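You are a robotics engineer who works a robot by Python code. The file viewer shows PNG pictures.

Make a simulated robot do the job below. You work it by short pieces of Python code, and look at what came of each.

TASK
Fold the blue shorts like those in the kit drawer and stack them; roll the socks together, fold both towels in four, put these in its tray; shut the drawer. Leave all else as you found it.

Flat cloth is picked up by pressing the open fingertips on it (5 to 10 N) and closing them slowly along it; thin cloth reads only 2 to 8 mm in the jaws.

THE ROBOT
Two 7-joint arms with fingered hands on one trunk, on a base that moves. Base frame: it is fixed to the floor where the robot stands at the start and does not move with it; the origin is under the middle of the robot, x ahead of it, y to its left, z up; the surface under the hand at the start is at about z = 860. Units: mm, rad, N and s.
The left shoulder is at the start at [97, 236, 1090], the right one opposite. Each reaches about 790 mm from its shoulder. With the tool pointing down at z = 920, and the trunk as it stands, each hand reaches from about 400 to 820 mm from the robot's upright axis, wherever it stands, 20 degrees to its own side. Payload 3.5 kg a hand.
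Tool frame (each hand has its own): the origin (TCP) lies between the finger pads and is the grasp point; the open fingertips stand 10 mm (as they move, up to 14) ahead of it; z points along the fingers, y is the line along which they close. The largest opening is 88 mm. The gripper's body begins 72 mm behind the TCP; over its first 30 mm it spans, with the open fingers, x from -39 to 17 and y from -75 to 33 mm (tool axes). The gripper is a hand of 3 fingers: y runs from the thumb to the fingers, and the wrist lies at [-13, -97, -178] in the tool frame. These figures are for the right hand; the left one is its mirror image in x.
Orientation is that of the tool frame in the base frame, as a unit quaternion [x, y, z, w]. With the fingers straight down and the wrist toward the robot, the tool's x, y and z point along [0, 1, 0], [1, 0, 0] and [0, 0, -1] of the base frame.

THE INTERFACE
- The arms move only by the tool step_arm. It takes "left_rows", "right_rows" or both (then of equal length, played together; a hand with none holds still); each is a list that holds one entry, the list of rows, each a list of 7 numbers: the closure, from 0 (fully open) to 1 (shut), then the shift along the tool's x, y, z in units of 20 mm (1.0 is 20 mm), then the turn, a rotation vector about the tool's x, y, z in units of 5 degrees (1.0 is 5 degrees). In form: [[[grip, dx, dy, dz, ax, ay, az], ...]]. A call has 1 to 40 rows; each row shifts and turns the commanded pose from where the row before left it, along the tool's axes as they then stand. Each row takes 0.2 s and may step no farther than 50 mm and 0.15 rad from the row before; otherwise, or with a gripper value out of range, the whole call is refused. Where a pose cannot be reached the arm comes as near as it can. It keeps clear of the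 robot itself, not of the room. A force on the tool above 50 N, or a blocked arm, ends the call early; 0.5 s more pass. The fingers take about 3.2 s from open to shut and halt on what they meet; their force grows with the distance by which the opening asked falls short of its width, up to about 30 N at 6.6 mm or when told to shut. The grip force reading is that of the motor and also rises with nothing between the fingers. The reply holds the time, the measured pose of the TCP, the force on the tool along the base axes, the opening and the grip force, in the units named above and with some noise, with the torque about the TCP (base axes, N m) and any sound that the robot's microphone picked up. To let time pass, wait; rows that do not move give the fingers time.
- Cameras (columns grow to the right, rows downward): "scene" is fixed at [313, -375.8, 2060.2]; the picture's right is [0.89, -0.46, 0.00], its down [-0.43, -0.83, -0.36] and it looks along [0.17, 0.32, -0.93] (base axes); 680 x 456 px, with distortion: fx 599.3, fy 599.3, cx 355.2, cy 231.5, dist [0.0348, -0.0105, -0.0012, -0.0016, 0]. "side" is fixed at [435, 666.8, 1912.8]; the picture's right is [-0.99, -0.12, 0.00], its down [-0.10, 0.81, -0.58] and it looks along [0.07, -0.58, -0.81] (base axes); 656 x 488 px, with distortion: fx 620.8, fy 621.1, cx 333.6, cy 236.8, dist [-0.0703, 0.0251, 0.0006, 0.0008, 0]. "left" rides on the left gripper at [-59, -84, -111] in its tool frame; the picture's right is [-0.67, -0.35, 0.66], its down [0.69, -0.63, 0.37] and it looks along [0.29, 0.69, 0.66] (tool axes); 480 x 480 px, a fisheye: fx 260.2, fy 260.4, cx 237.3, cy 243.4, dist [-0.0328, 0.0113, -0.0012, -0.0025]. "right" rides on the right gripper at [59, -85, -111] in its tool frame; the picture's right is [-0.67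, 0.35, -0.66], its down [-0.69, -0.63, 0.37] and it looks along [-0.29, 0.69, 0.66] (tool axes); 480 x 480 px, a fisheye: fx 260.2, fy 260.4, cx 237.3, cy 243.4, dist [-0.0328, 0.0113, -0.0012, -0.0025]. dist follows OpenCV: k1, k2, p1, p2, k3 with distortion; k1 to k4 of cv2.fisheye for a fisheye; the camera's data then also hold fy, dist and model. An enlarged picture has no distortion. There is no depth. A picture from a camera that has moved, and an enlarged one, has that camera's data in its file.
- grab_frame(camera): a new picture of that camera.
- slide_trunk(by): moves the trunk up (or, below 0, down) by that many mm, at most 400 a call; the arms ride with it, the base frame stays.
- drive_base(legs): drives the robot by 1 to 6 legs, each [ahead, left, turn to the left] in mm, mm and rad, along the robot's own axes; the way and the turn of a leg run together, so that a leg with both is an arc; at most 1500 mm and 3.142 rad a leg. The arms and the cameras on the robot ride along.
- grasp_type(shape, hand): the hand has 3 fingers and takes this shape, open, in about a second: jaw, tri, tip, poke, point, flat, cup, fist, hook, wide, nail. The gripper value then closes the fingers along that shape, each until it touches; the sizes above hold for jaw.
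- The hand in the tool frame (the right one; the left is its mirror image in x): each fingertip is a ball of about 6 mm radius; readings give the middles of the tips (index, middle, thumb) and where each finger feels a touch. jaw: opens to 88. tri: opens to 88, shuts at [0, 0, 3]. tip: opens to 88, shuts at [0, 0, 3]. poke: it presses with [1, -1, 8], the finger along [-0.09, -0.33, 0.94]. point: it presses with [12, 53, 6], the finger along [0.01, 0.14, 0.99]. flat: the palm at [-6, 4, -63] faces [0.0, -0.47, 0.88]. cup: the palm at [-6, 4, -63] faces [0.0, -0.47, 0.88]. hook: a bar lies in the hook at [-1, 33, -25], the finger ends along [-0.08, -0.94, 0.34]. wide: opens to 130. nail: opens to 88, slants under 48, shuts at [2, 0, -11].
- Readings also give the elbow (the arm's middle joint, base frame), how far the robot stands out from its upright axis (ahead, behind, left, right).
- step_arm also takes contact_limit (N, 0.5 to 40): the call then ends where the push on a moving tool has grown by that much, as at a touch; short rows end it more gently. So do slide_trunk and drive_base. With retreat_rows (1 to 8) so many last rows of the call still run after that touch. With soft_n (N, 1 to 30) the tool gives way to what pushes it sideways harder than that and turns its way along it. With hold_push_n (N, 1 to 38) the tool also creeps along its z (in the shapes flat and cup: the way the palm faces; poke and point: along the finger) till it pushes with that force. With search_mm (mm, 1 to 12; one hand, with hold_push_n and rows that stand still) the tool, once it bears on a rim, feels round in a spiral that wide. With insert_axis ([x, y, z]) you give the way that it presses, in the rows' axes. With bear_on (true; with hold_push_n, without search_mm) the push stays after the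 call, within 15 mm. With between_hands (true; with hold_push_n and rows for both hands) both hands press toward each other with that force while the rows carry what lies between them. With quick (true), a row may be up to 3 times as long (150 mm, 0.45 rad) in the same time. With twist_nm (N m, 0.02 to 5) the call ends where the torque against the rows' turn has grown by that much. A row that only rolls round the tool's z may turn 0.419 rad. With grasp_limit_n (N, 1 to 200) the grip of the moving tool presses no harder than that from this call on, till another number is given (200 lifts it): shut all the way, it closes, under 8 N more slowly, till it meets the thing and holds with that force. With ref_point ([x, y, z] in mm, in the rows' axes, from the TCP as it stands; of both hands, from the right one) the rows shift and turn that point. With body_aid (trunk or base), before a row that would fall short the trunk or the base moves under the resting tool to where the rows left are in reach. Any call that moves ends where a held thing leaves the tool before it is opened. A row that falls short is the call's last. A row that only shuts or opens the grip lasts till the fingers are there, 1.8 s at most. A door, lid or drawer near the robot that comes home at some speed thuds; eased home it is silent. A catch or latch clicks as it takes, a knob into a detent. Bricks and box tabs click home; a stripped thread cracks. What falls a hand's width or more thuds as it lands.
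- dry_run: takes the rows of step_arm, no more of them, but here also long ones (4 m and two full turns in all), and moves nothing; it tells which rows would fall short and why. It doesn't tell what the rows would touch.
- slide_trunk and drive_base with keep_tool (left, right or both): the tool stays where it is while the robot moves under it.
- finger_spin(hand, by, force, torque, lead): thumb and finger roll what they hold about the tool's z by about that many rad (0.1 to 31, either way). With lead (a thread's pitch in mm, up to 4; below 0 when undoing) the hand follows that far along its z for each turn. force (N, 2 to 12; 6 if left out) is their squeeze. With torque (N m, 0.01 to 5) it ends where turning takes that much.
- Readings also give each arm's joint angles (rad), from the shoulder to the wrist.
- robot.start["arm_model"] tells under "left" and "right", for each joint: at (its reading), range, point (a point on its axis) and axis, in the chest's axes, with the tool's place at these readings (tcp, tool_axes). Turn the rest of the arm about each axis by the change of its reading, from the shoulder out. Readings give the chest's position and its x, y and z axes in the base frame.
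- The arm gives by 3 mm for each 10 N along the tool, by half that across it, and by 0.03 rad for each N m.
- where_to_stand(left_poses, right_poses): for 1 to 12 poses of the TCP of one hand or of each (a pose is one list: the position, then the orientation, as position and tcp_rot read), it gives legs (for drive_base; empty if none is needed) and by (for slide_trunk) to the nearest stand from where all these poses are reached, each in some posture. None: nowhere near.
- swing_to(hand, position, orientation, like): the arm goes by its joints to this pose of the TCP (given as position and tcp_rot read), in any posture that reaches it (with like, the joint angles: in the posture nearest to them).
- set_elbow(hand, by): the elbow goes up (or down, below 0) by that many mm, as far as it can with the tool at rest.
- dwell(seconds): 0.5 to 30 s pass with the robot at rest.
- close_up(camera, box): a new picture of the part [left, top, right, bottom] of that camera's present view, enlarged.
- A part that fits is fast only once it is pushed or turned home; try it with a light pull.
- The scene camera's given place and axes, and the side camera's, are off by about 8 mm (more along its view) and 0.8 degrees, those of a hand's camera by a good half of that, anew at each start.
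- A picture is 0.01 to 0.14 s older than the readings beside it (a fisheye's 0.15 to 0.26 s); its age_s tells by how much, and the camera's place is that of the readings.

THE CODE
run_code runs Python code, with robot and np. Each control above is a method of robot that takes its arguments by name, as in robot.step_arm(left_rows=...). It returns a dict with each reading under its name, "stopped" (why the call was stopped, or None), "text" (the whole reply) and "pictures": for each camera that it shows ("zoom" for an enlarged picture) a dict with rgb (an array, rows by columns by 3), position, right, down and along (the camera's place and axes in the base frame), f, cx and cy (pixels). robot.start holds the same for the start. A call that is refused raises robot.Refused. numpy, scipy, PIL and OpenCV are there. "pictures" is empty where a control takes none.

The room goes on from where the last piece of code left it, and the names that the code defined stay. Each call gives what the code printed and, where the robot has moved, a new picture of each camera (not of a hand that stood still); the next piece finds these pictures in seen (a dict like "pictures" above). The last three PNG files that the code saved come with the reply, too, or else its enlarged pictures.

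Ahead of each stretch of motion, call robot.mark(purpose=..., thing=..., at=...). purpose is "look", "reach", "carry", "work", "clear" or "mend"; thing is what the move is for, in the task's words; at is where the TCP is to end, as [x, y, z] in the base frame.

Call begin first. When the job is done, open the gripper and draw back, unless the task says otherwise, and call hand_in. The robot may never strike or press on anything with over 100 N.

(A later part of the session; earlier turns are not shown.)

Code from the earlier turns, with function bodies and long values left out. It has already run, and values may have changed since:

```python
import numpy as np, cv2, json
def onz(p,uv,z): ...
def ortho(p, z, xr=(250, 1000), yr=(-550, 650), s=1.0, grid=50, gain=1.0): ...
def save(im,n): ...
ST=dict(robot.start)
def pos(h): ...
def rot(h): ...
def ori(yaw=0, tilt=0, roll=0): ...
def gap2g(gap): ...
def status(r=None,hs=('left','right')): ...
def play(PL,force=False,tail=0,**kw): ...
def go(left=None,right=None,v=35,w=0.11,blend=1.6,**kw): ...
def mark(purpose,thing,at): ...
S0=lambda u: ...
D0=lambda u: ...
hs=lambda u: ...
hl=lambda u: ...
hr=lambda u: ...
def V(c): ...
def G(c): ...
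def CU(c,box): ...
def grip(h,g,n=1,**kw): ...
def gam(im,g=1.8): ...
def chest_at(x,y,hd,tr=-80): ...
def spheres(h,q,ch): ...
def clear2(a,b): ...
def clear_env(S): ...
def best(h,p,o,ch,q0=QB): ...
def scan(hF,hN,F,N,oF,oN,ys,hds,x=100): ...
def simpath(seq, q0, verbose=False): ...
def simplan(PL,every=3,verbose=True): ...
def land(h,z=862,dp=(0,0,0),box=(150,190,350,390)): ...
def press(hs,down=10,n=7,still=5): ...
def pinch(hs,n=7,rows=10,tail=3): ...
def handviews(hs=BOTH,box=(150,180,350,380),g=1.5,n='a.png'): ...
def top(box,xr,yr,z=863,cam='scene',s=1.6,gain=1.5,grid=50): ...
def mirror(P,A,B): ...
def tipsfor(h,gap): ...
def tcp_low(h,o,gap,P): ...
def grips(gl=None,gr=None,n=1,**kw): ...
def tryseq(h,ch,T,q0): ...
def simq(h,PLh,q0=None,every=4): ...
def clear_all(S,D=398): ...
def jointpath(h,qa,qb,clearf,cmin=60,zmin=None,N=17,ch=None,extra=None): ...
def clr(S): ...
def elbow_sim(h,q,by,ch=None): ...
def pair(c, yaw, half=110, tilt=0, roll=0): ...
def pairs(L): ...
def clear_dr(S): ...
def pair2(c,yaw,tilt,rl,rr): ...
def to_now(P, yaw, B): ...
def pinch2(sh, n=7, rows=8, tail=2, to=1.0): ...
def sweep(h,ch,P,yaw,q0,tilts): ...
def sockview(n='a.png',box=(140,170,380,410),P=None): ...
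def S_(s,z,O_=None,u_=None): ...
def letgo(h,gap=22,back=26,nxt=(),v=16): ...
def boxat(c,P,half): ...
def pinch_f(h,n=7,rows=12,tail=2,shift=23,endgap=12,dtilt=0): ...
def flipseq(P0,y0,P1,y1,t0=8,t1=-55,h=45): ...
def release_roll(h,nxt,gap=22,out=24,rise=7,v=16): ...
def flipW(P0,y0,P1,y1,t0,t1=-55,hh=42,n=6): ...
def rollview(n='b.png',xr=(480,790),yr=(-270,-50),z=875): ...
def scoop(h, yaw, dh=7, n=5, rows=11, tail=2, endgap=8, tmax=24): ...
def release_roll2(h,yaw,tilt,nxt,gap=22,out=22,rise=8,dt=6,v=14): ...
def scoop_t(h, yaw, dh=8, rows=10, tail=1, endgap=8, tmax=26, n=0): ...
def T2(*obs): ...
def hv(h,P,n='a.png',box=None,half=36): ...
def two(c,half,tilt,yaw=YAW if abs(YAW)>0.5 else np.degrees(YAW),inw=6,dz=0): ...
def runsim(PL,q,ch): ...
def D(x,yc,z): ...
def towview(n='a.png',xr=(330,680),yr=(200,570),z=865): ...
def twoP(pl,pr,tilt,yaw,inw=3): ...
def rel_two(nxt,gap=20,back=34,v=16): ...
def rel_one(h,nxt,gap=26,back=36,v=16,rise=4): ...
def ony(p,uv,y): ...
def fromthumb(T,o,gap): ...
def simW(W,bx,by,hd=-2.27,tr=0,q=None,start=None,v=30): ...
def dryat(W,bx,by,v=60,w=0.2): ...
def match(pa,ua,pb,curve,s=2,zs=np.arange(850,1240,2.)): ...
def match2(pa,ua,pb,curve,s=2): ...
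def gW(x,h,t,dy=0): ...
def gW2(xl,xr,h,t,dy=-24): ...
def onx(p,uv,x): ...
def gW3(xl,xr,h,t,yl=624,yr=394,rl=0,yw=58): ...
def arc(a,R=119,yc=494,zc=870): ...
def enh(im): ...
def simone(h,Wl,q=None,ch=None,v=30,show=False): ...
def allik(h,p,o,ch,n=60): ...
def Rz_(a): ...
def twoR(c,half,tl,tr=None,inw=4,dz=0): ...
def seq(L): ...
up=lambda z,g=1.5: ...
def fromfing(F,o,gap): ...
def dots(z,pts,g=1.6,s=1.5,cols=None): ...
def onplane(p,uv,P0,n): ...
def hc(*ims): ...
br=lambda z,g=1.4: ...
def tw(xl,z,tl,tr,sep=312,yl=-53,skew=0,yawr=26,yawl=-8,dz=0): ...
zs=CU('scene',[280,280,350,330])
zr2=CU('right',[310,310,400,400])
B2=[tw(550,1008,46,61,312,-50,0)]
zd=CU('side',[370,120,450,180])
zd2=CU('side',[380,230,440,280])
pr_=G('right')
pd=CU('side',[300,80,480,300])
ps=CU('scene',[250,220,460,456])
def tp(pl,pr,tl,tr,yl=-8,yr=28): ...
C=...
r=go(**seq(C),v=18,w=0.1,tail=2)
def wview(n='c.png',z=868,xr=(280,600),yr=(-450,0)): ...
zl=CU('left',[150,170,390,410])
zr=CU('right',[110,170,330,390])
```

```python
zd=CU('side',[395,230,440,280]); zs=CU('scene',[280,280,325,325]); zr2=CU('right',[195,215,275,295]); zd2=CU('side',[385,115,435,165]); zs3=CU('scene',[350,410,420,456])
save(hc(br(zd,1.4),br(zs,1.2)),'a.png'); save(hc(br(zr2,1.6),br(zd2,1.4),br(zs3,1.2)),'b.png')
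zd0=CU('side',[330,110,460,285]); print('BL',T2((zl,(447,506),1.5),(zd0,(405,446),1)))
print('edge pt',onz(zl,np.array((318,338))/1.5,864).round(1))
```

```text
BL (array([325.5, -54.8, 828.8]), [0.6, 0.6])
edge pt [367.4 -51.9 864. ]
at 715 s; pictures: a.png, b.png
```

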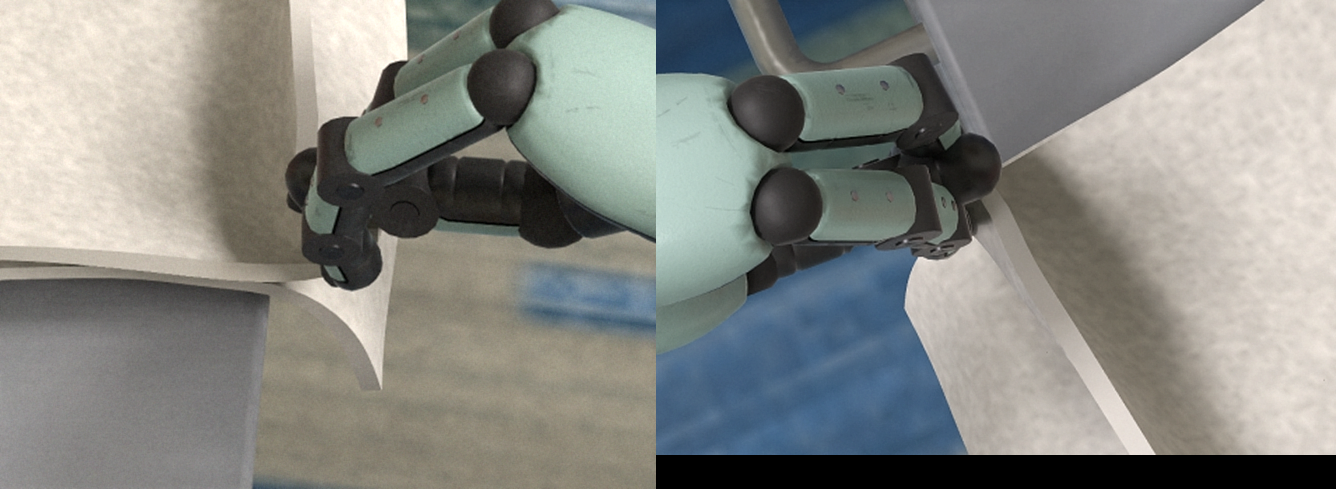

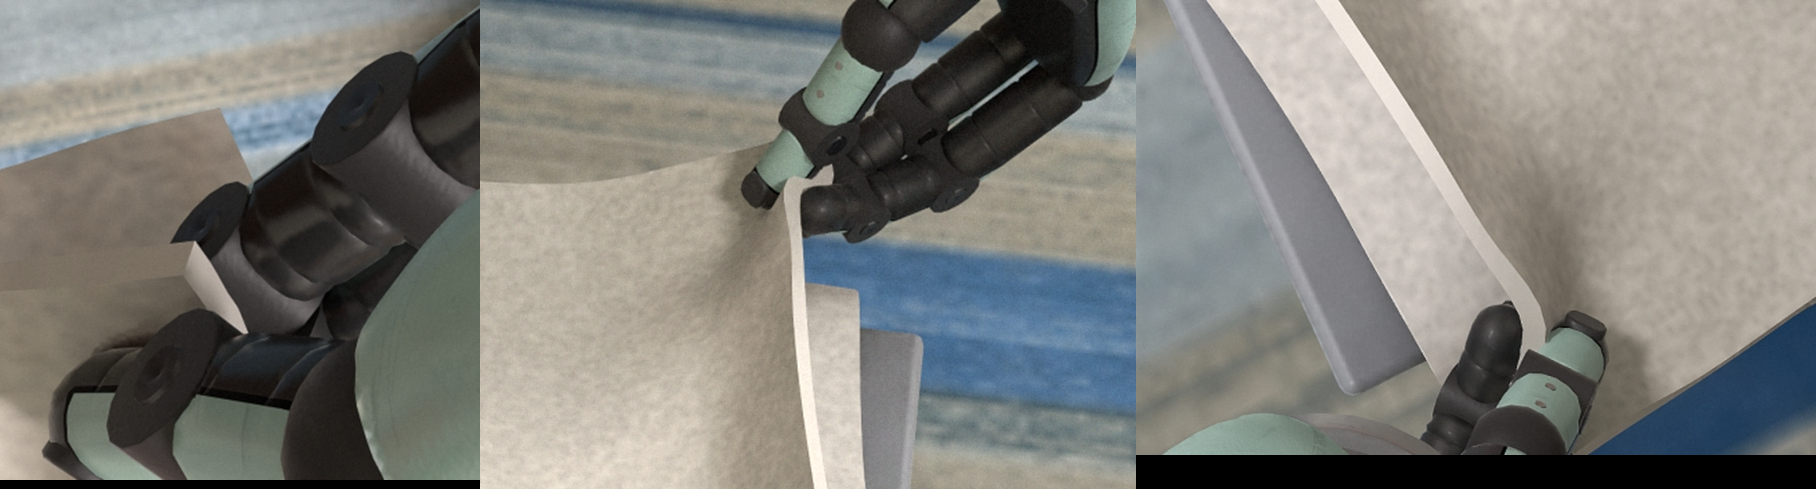

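```python
D=[tp((322,-56,876),(365,-385,881),44,50,yl=-4,yr=34),tp((310,-56,868),(361,-387,877),44,50,yl=-2,yr=35)]
mark('work','white towel',D[-1]['left'][0])
r=go(**seq(D),v=9,w=0.1,tail=1); status(r)
print(np.round(ST['left_fingertips'],1).tolist(),np.round(ST['right_fingertips'],1).tolist())
wview()
zl=CU('left',[150,170,390,410]); zr=CU('right',[110,170,330,390]); save(hc(up(zl,1.5),up(zr,1.5)),'a.png'); save(hc(br(CU('side',[395,230,450,285]),1.4),br(CU('scene',[270,260,440,456]),1.2)),'b.png')
```

```text
stopped: None | t 716.3 {"left joints allow a turn about the tool's z of": [3.491, -1.396], "right joints allow a turn about the tool's z of": [4.538, -1.047]}
left p [309.7, -56.4, 867.8] F [3.9, -2.3, 1.3] gap 0.0 gf 30.1 q [1.12, 0.73, -1.46, 2.32, 0.38, -2.3, 2.48] el [175.0, 244.0, 955.0]
right p [360.9, -387.1, 876.2] F [0.5, 3.3, 2.5] gap 0.0 gf 29.9 q [1.8, 1.42, -1.78, 1.97, -1.79, 1.11, -0.06] el [88.0, -593.0, 1176.0]
base [-163.3, -110.3, -0.032] trunk [-173.0, 281.0]
[[-3.3, -5.3, -0.2], [9.3, -4.7, -2.4], [1.3, 12.7, -5.5]] [[5.9, 7.2, 4.9], [-7.7, -3.4, -0.7], [5.8, -5.0, 3.7]]
at 716 s; pictures: scene, right, left, side, c.png, a.png, b.png
```

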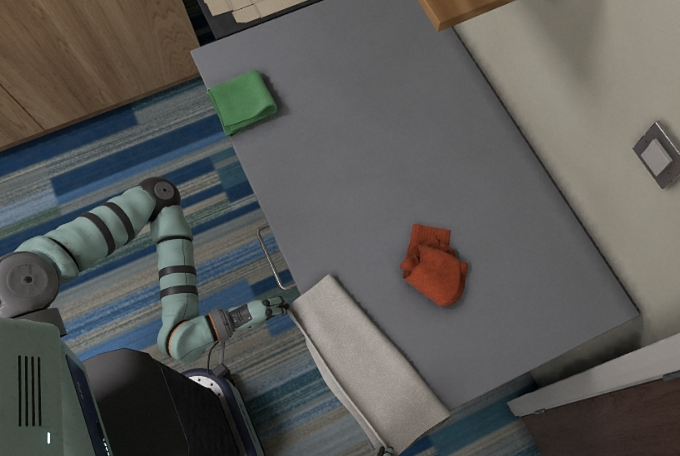

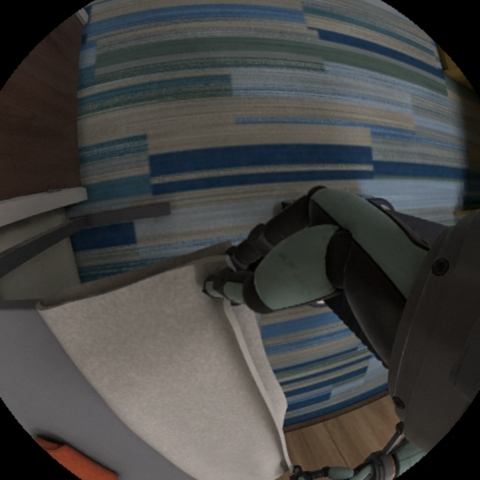

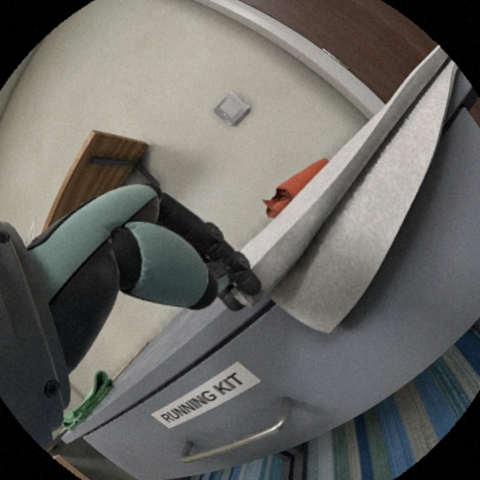

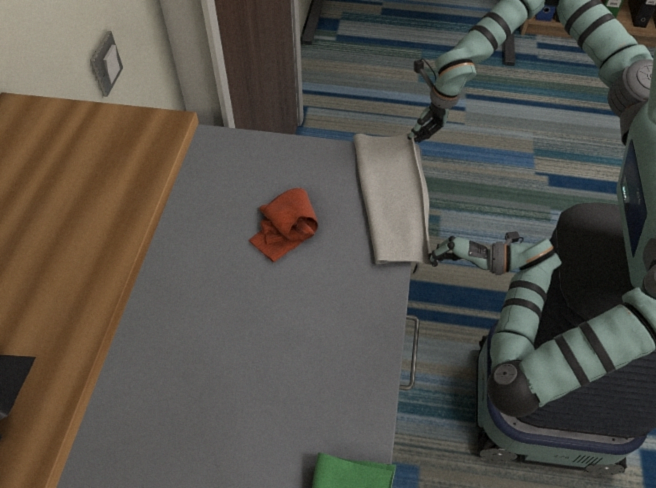

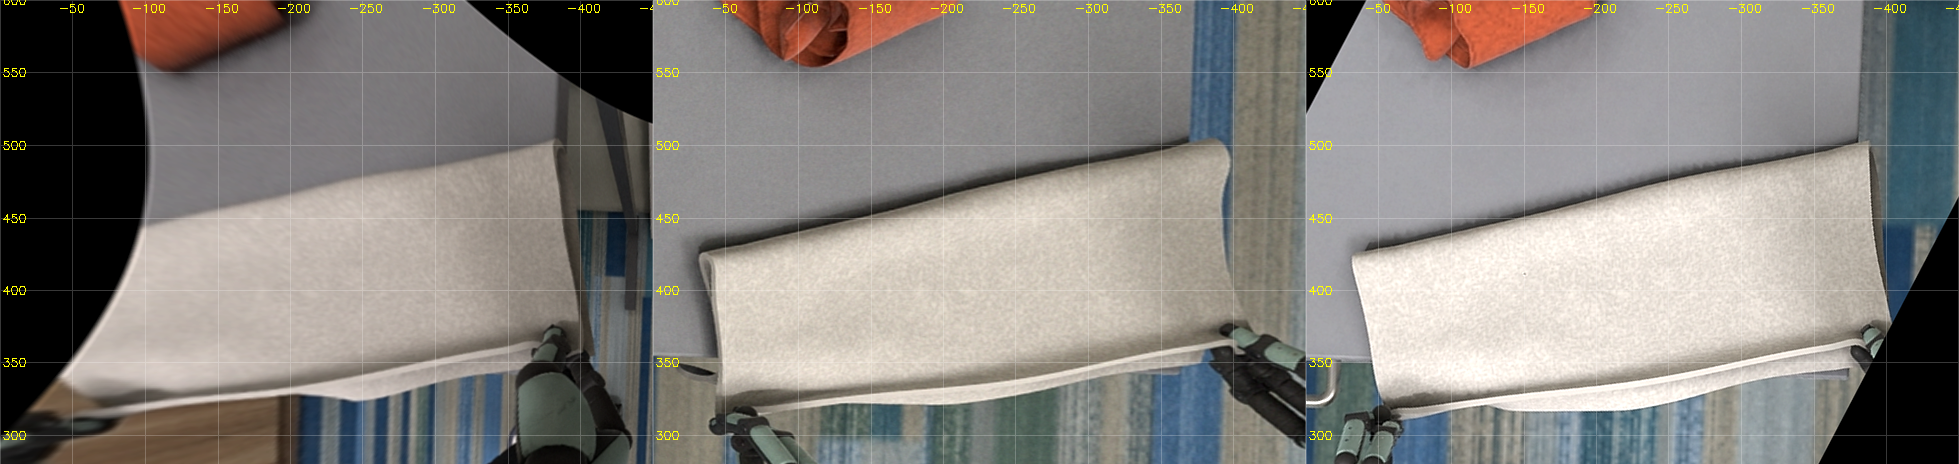

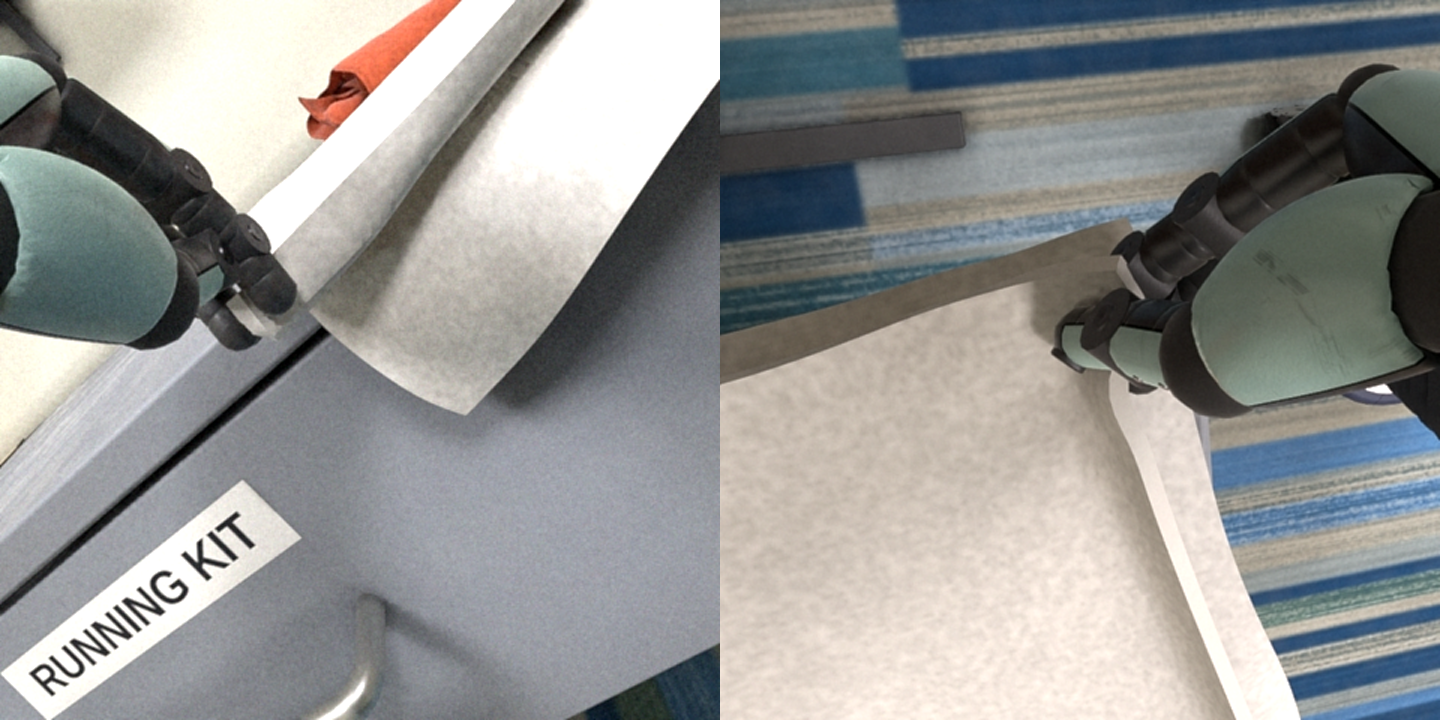

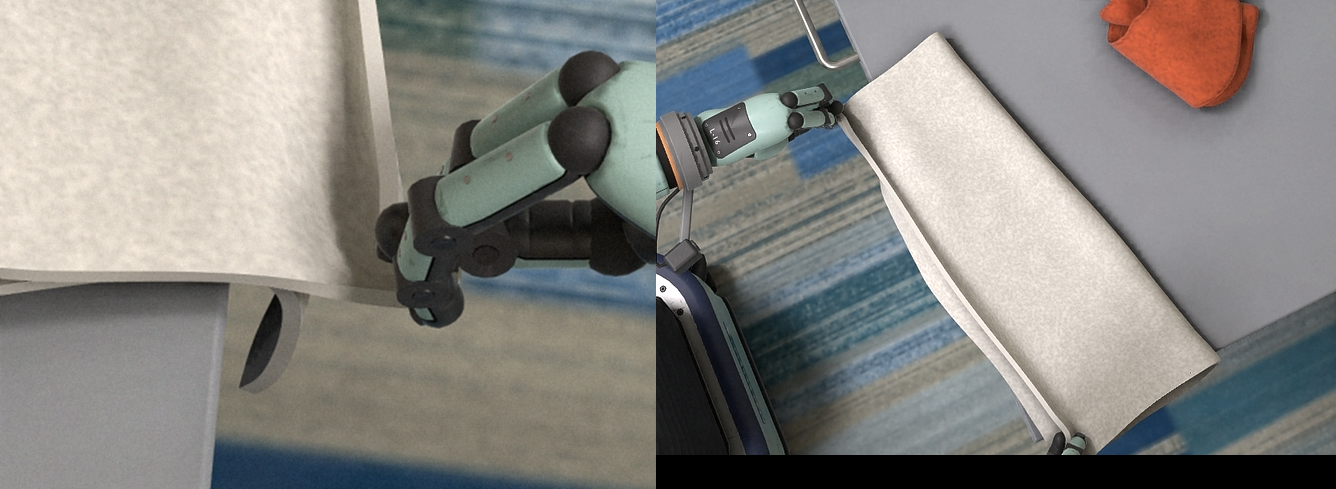

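```python
E=[tp((338,-56,940),(395,-376,952),42,52,yl=-4,yr=33),tp((420,-56,992),(470,-369,1000),42,56,yl=-6,yr=29),tp((500,-57,1010),(512,-370,1010),44,59,yl=-8,yr=25),tp((571,-60,1008),(540,-372,1007),47,61,yl=-10,yr=22)]
mark('mend','white towel',E[-1]['left'][0])
r=go(**seq(E),v=17,w=0.1,tail=2); status(r)
print(np.round(ST['left_fingertips'],1).tolist(),np.round(ST['right_fingertips'],1).tolist())
wview(z=863)
zr=CU('right',[250,100,410,260]); zd=CU('side',[370,120,450,180]); zd2=CU('side',[380,230,440,280])
save(hc(br(zr,1.5),br(zd,1.5),br(zd2,1.5)),'a.png')
```

```text
stopped: None | t 721.4 {'left_mean force': [1.41, -0.43, 1.01], 'right_mean force': [-0.67, 1.07, 1.2], "left joints allow a turn about the tool's z of": [2.618, -1.92], "right joints allow a turn about the tool's z of": [6.283, -1.571]}
left p [570.9, -59.4, 1008.1] F [2.4, -0.7, 1.1] gap 0.0 gf 30.1 q [1.61, 0.83, -1.35, 1.57, 0.32, -1.08, 1.94] el [221.0, 228.0, 1098.0]
right p [540.3, -371.0, 1007.4] F [-0.7, 1.2, 1.3] gap 0.0 gf 30.1 q [1.94, 1.06, -1.66, 1.23, -1.61, 1.26, -0.24] el [165.0, -510.0, 1195.1]
base [-163.3, -110.3, -0.032] trunk [-173.0, 281.0]
[[-3.3, -5.3, -0.2], [9.3, -6.4, -1.7], [2.2, 13.6, -5.8]] [[5.9, 7.2, 4.9], [-7.7, -3.4, -0.7], [4.7, -4.8, 2.3]]
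at 722 s; pictures: scene, right, left, side, c.png, a.png
```

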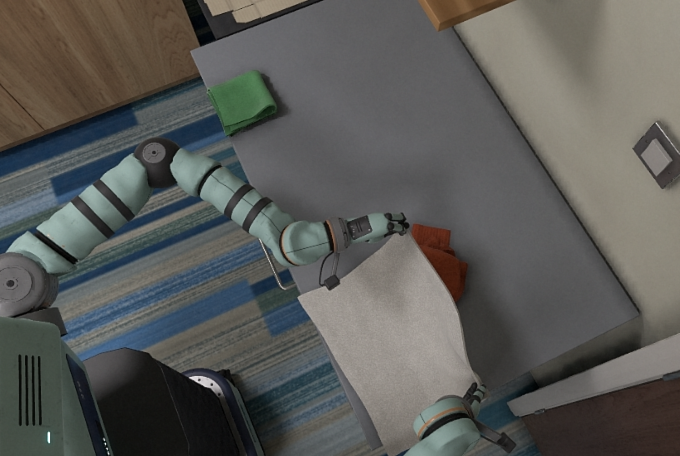

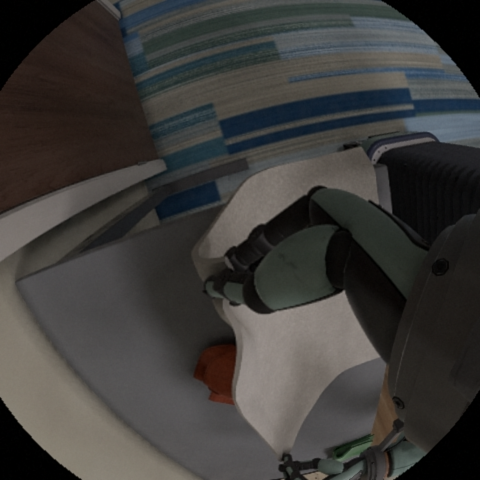

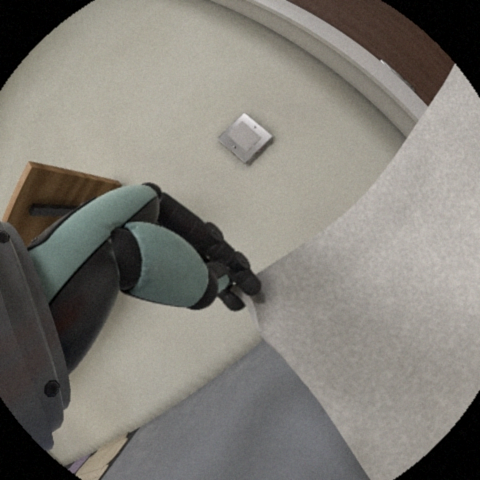

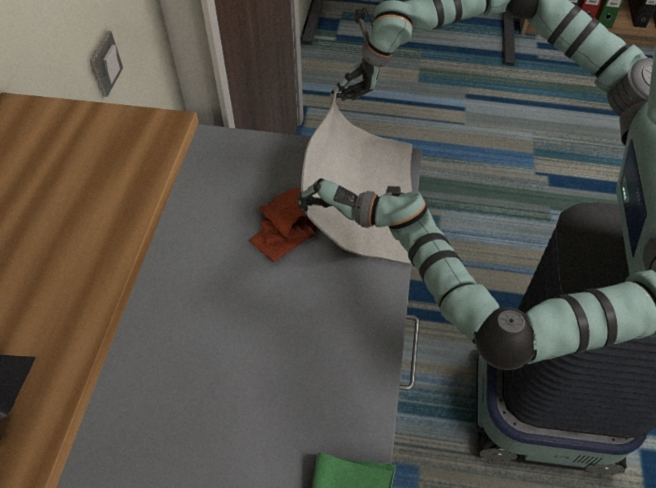

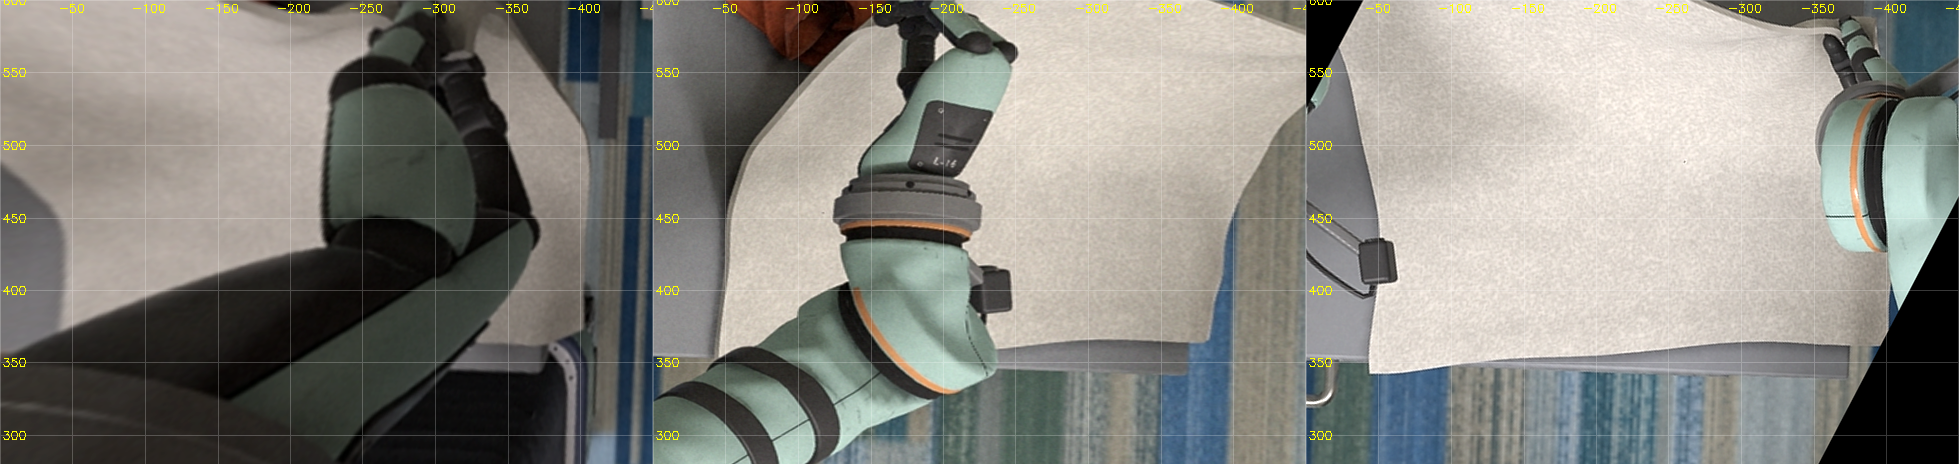

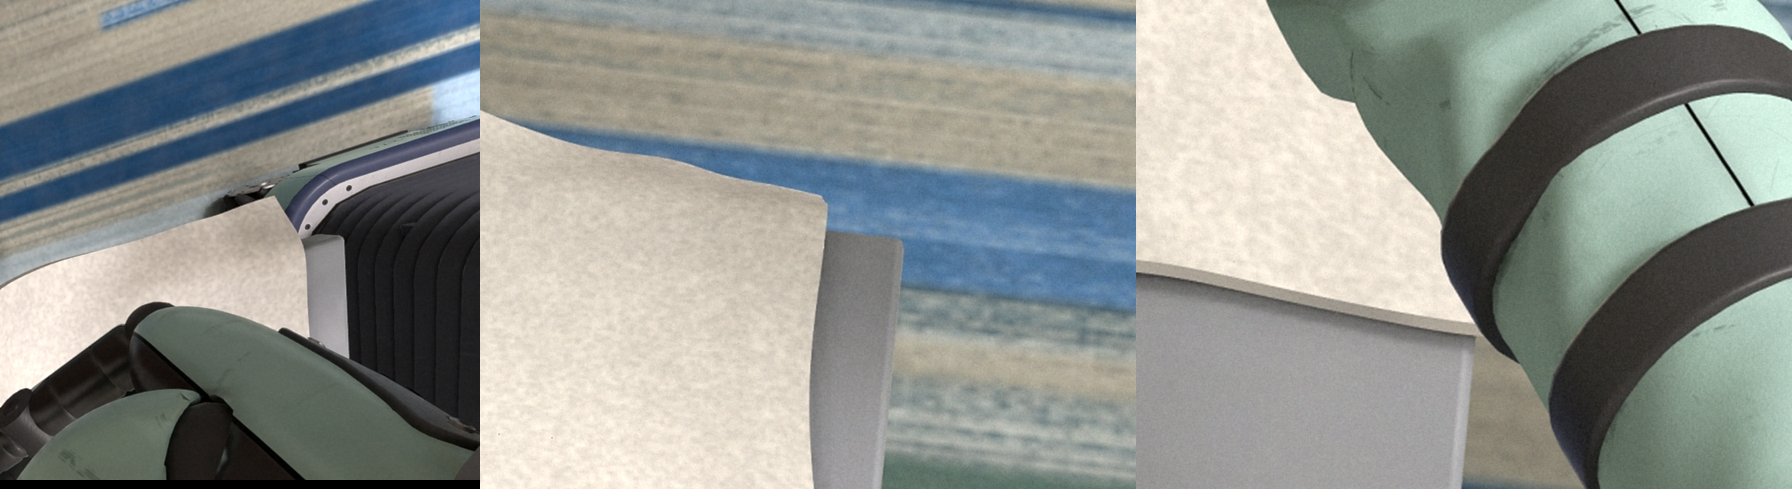

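```python
C=[tp((530,-52,1016),(525,-364,1016),46,60,yl=-8,yr=25),tp((486,-48,1014),(508,-362,1016),45,57,yl=-6,yr=29),tp((437,-46,976),(460,-366,976),44,54,yl=-5,yr=31),tp((392,-47,931),(414,-373,931),44,52,yl=-4,yr=33)]
mark('work','white towel',C[-1]['left'][0])
r=go(**seq(C),v=17,w=0.1,tail=2); status(r)
wview(z=866)
save(hc(br(CU('side',[330,110,460,285]),1.4),br(CU('side',[345,225,425,280]),1.4),br(CU('scene',[270,260,440,456]),1.2)),'b.png')
```

```text
stopped: None | t 725.1 {'left_mean force': [3.84, 0.07, 0.24], 'right_mean force': [1.57, 2.3, 1.24], "left joints allow a turn about the tool's z of": [4.014, -1.571], "right joints allow a turn about the tool's z of": [4.887, -1.222]}
left p [392.4, -47.4, 930.7] F [3.9, 0.0, 0.2] gap 0.0 gf 30.4 q [1.31, 0.87, -1.32, 2.22, 0.44, -1.92, 2.26] el [194.0, 265.0, 1023.0]
right p [413.2, -372.7, 931.5] F [1.6, 2.4, 1.3] gap 0.0 gf 30.1 q [1.88, 1.33, -1.71, 1.78, -1.7, 1.22, -0.16] el [110.0, -572.0, 1189.0]
base [-163.3, -110.3, -0.032] trunk [-173.0, 281.0]
at 725 s; pictures: scene, right, left, side, c.png, b.png
```

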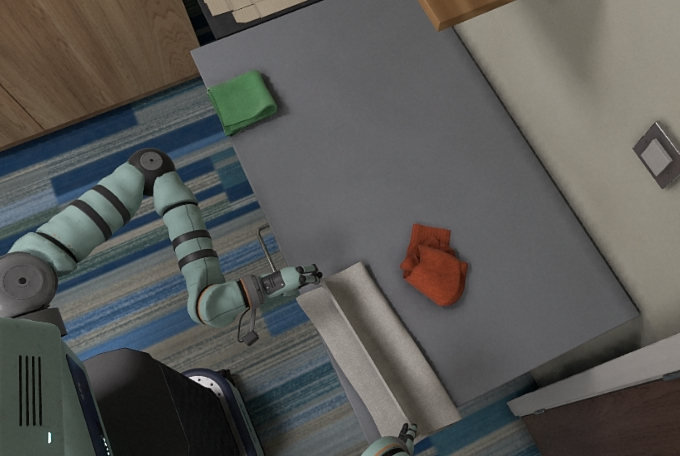

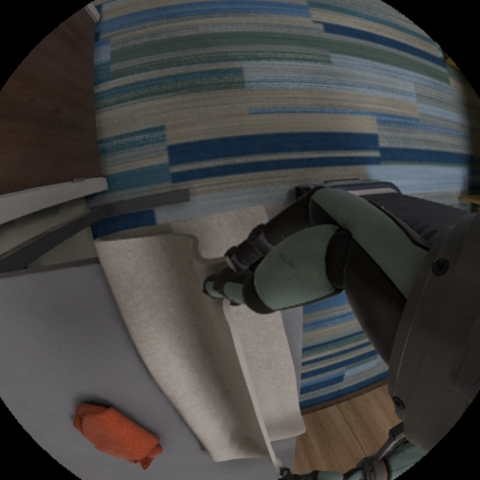

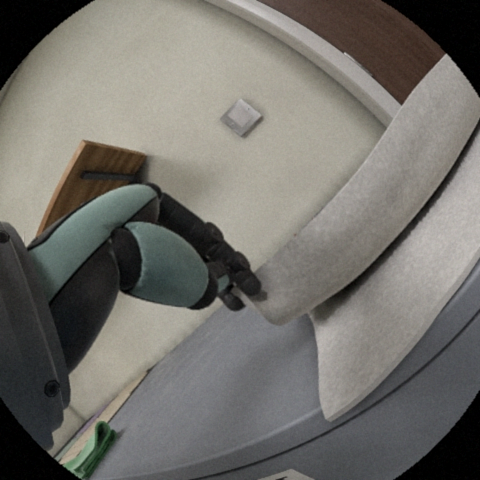

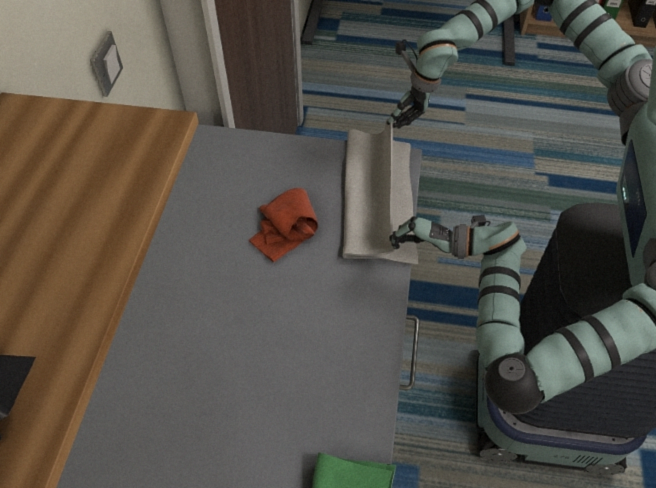

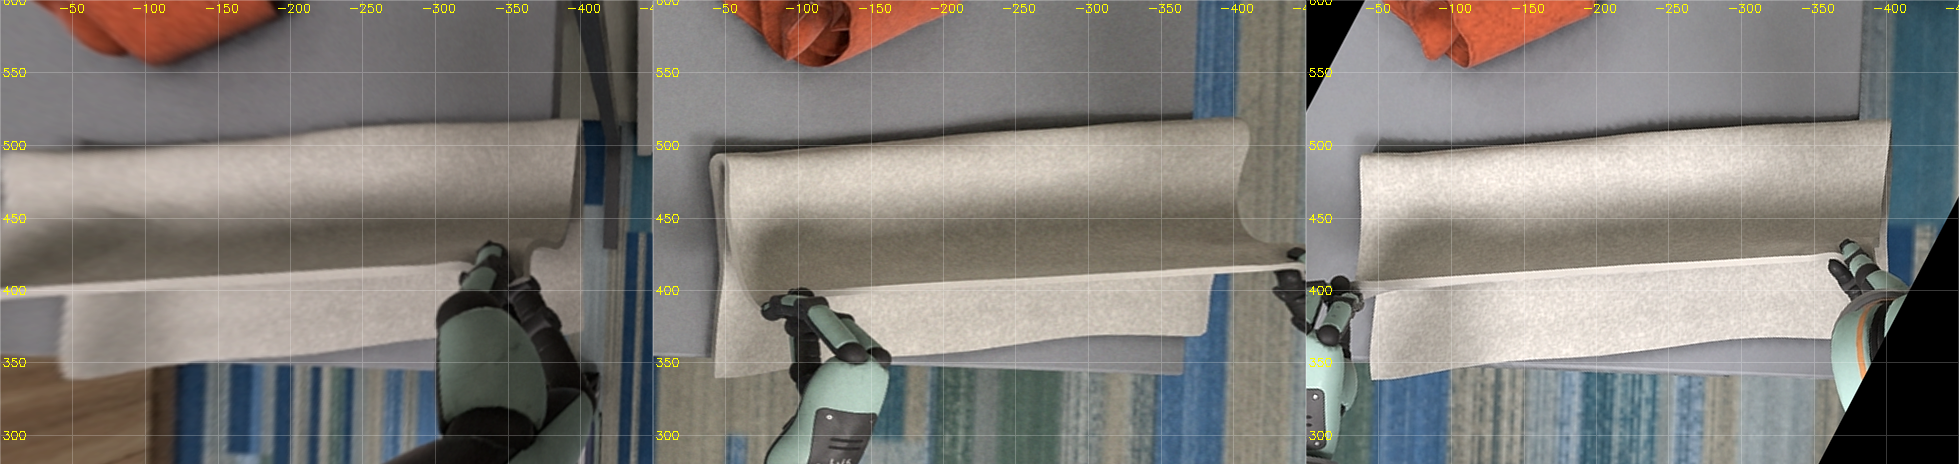

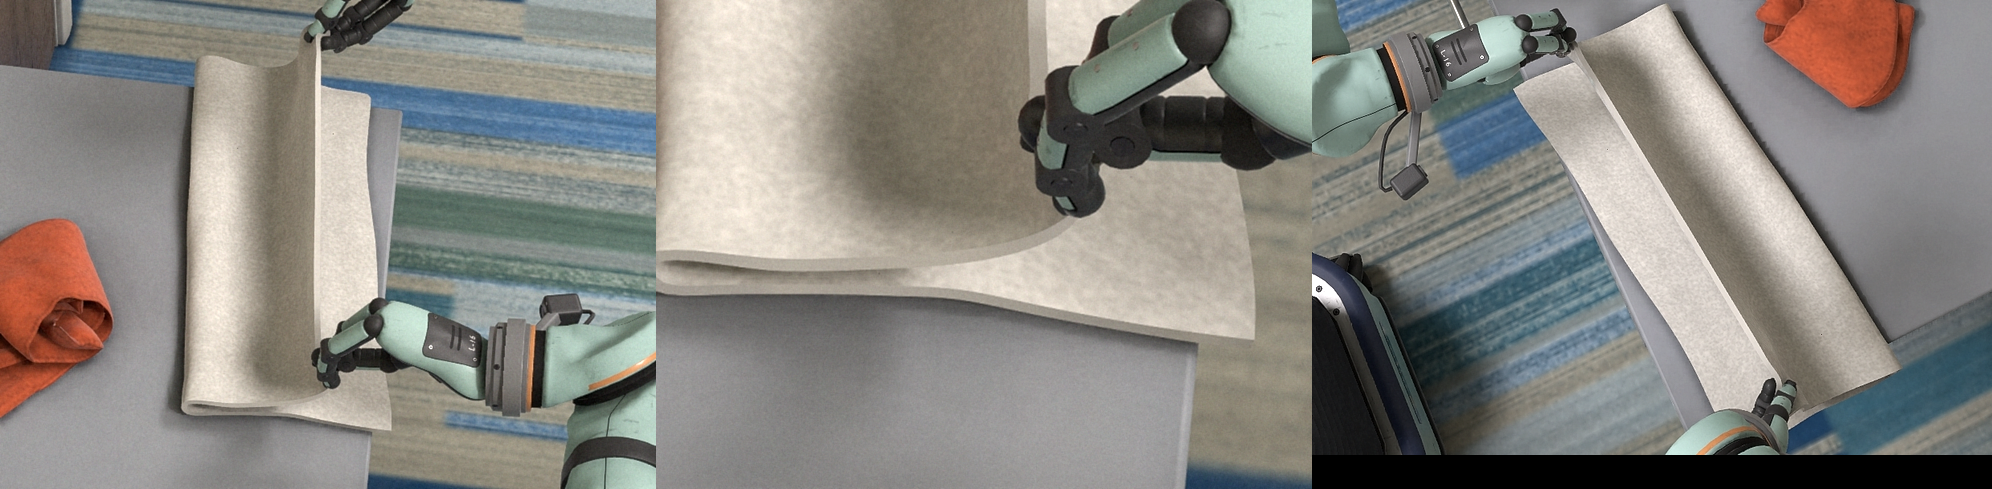

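```python
C=[tp((366,-47,906),(389,-379,904),44,51,yl=-3,yr=34),tp((346,-48,877),(367,-384,878),44,50,yl=-2,yr=35)]
mark('work','white towel',C[-1]['left'][0])
r=go(**seq(C),v=13,w=0.1,tail=1); status(r)
wview(z=866)
save(hc(br(CU('side',[330,110,460,285]),1.4),br(CU('side',[345,225,425,280]),1.4),br(CU('scene',[270,260,440,456]),1.2)),'b.png')
zl=CU('left',[150,170,390,410]); zr=CU('right',[110,170,330,390]); save(hc(up(zl,1.5),up(zr,1.5)),'a.png')
```

```text
stopped: None | t 727.3 {"left joints allow a turn about the tool's z of": [3.665, -1.396], "right joints allow a turn about the tool's z of": [6.283, -1.047]}
left p [345.8, -49.1, 877.0] F [3.9, -1.6, 1.2] gap 0.0 gf 30.2 q [1.13, 0.78, -1.38, 2.26, 0.32, -2.1, 2.36] el [176.0, 256.0, 967.0]
right p [367.2, -383.5, 877.9] F [1.3, 3.8, 2.9] gap 0.0 gf 30.1 q [1.82, 1.4, -1.79, 1.95, -1.78, 1.1, -0.05] el [93.0, -589.0, 1178.0]
base [-163.3, -110.3, -0.032] trunk [-173.0, 281.0]
at 727 s; pictures: scene, right, left, side, c.png, b.png, a.png
```

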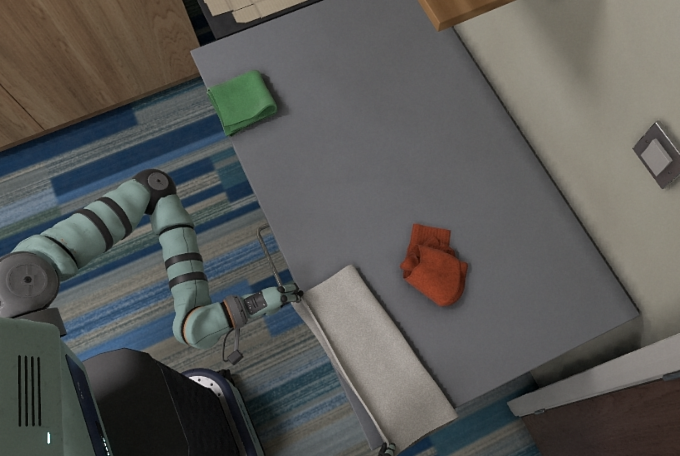

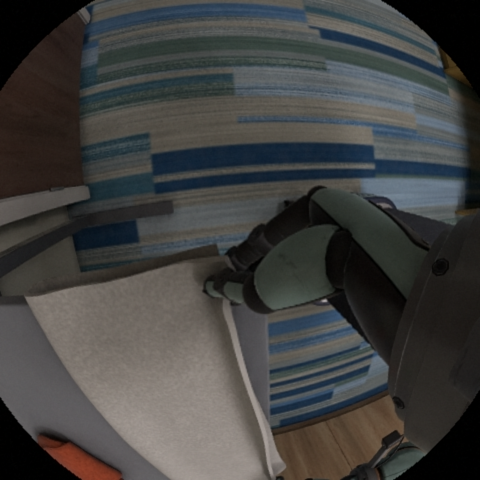

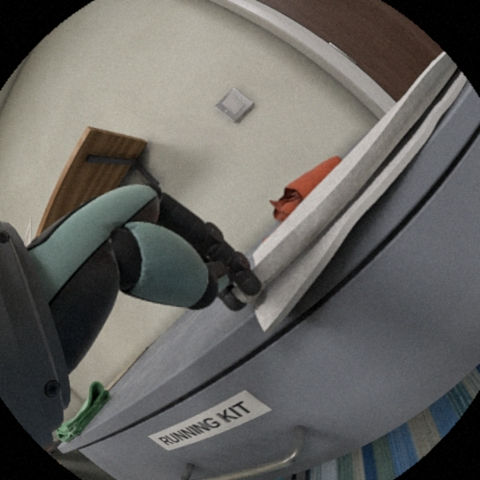

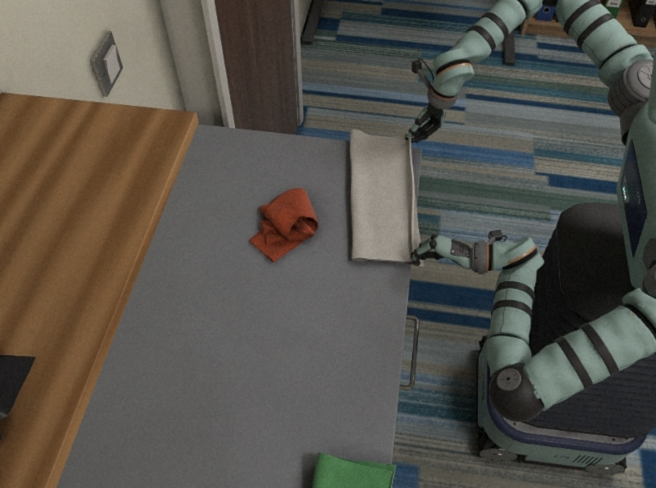

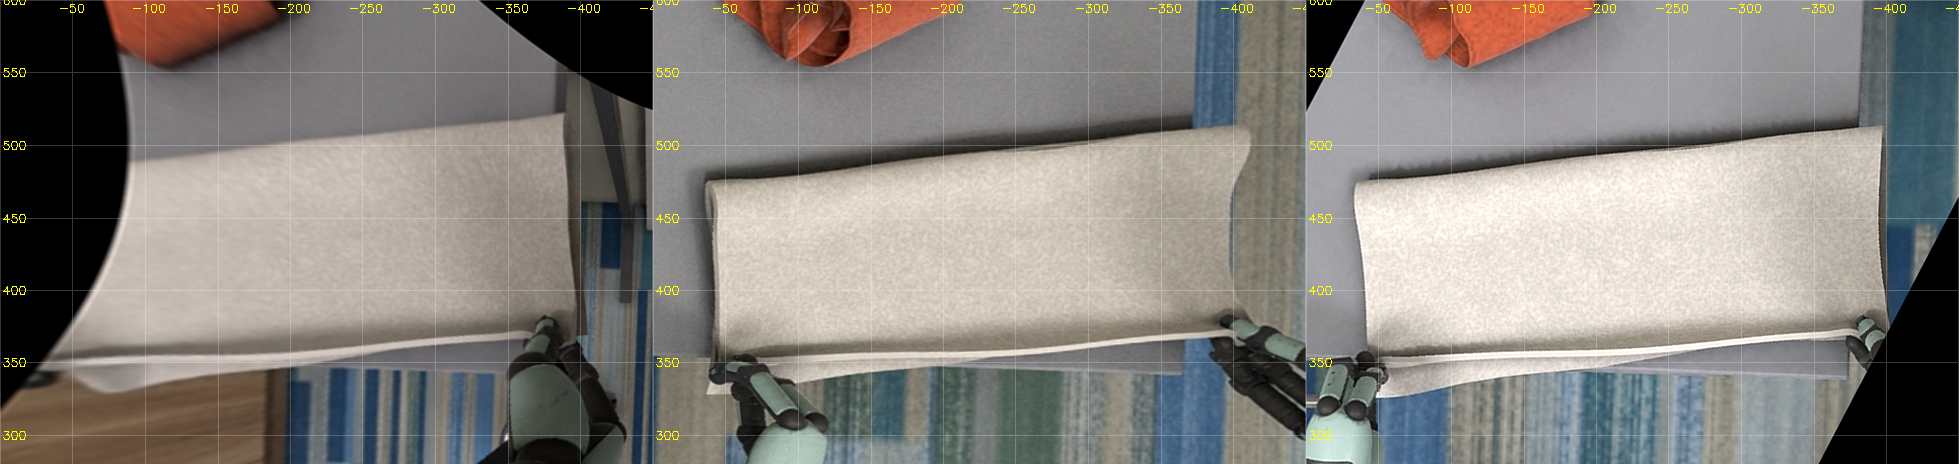

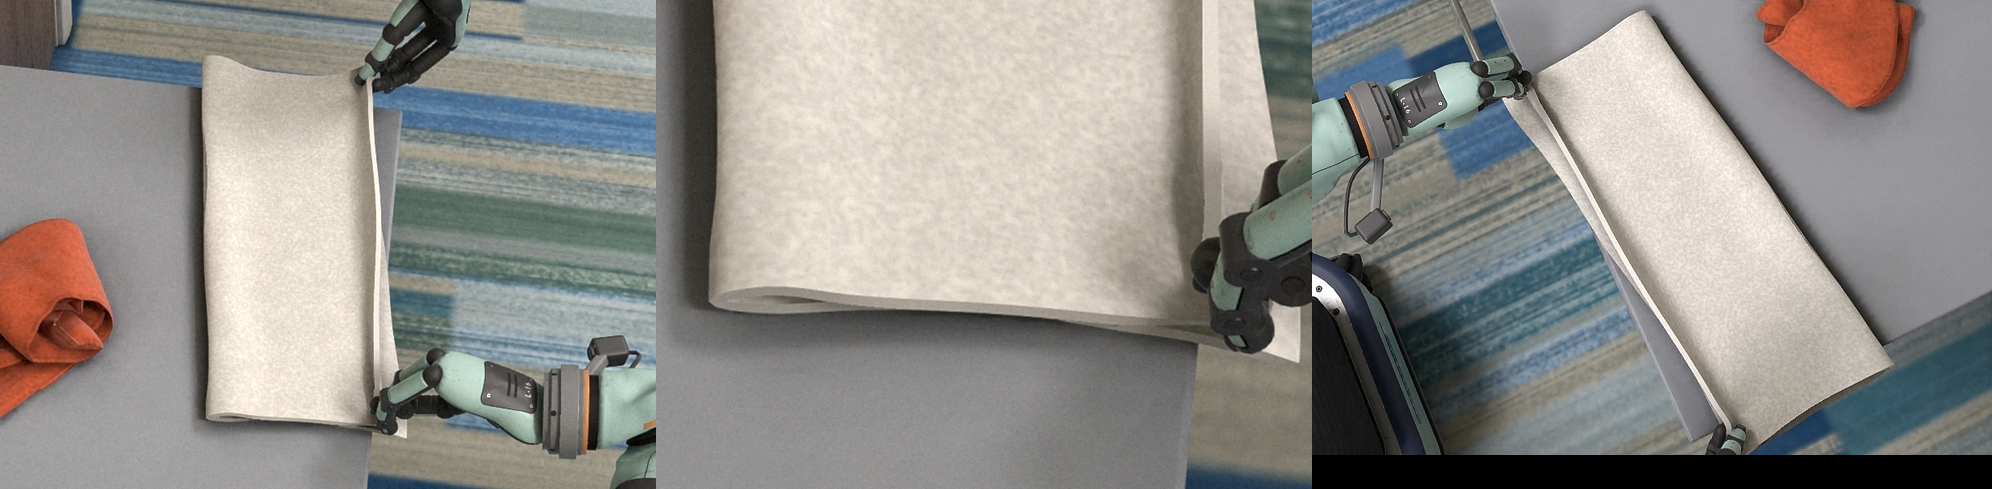

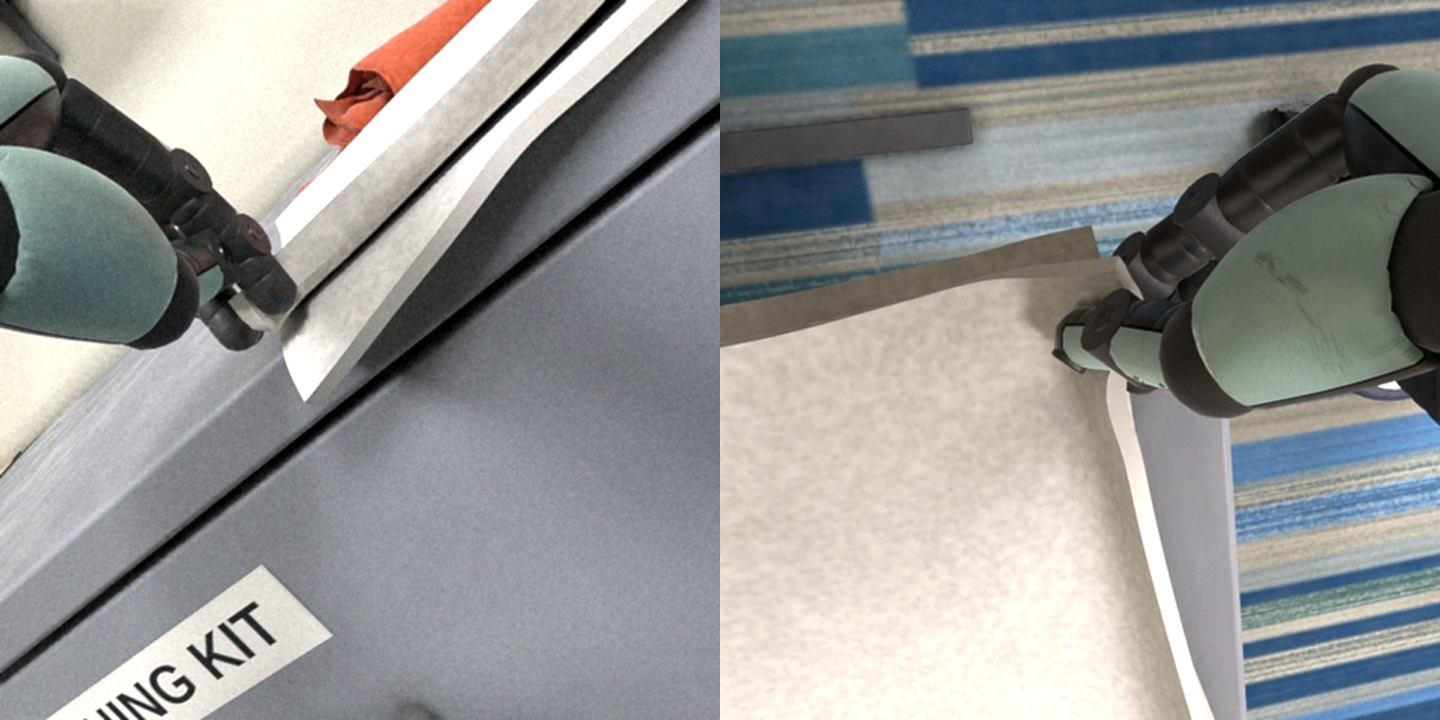

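```python
p=pos('left'); o=rot('left'); g=gap2g(19)
mark('clear','white towel',p+[-6,0,2])
r=play({'left':[(p+np.array([-7,0,2.])*t,o,g) for t in (0.2,0.5,0.8,1,1)]},tail=1); status(r,['left'])
print(np.round(ST['left_fingertips'],1).tolist())
zl=CU('left',[185,205,335,355]); save(hc(up(zl,1.5),br(CU('side',[390,230,445,280]),1.4),br(CU('scene',[275,270,335,325]),1.2)[:,60:620]),'a.png')
```

```text
stopped: None | t 728.9 {'left_mean force': [2.78, -0.93, 0.15], 'right_mean force': [1.32, 1.7, 2.75], "left joints allow a turn about the tool's z of": [2.443, -1.396]}
left p [338.8, -48.1, 879.4] F [2.6, -1.0, 0.0] gap 16.7 gf 0.0 q [1.14, 0.78, -1.38, 2.29, 0.34, -2.15, 2.38] el [176.0, 257.0, 966.0]
base [-163.3, -110.3, -0.032] trunk [-173.0, 281.0]
[[-4.2, 9.8, 0.4], [9.1, 7.9, -0.6], [-1.2, 4.1, -5.4]]
at 729 s; pictures: scene, left, side, a.png
```

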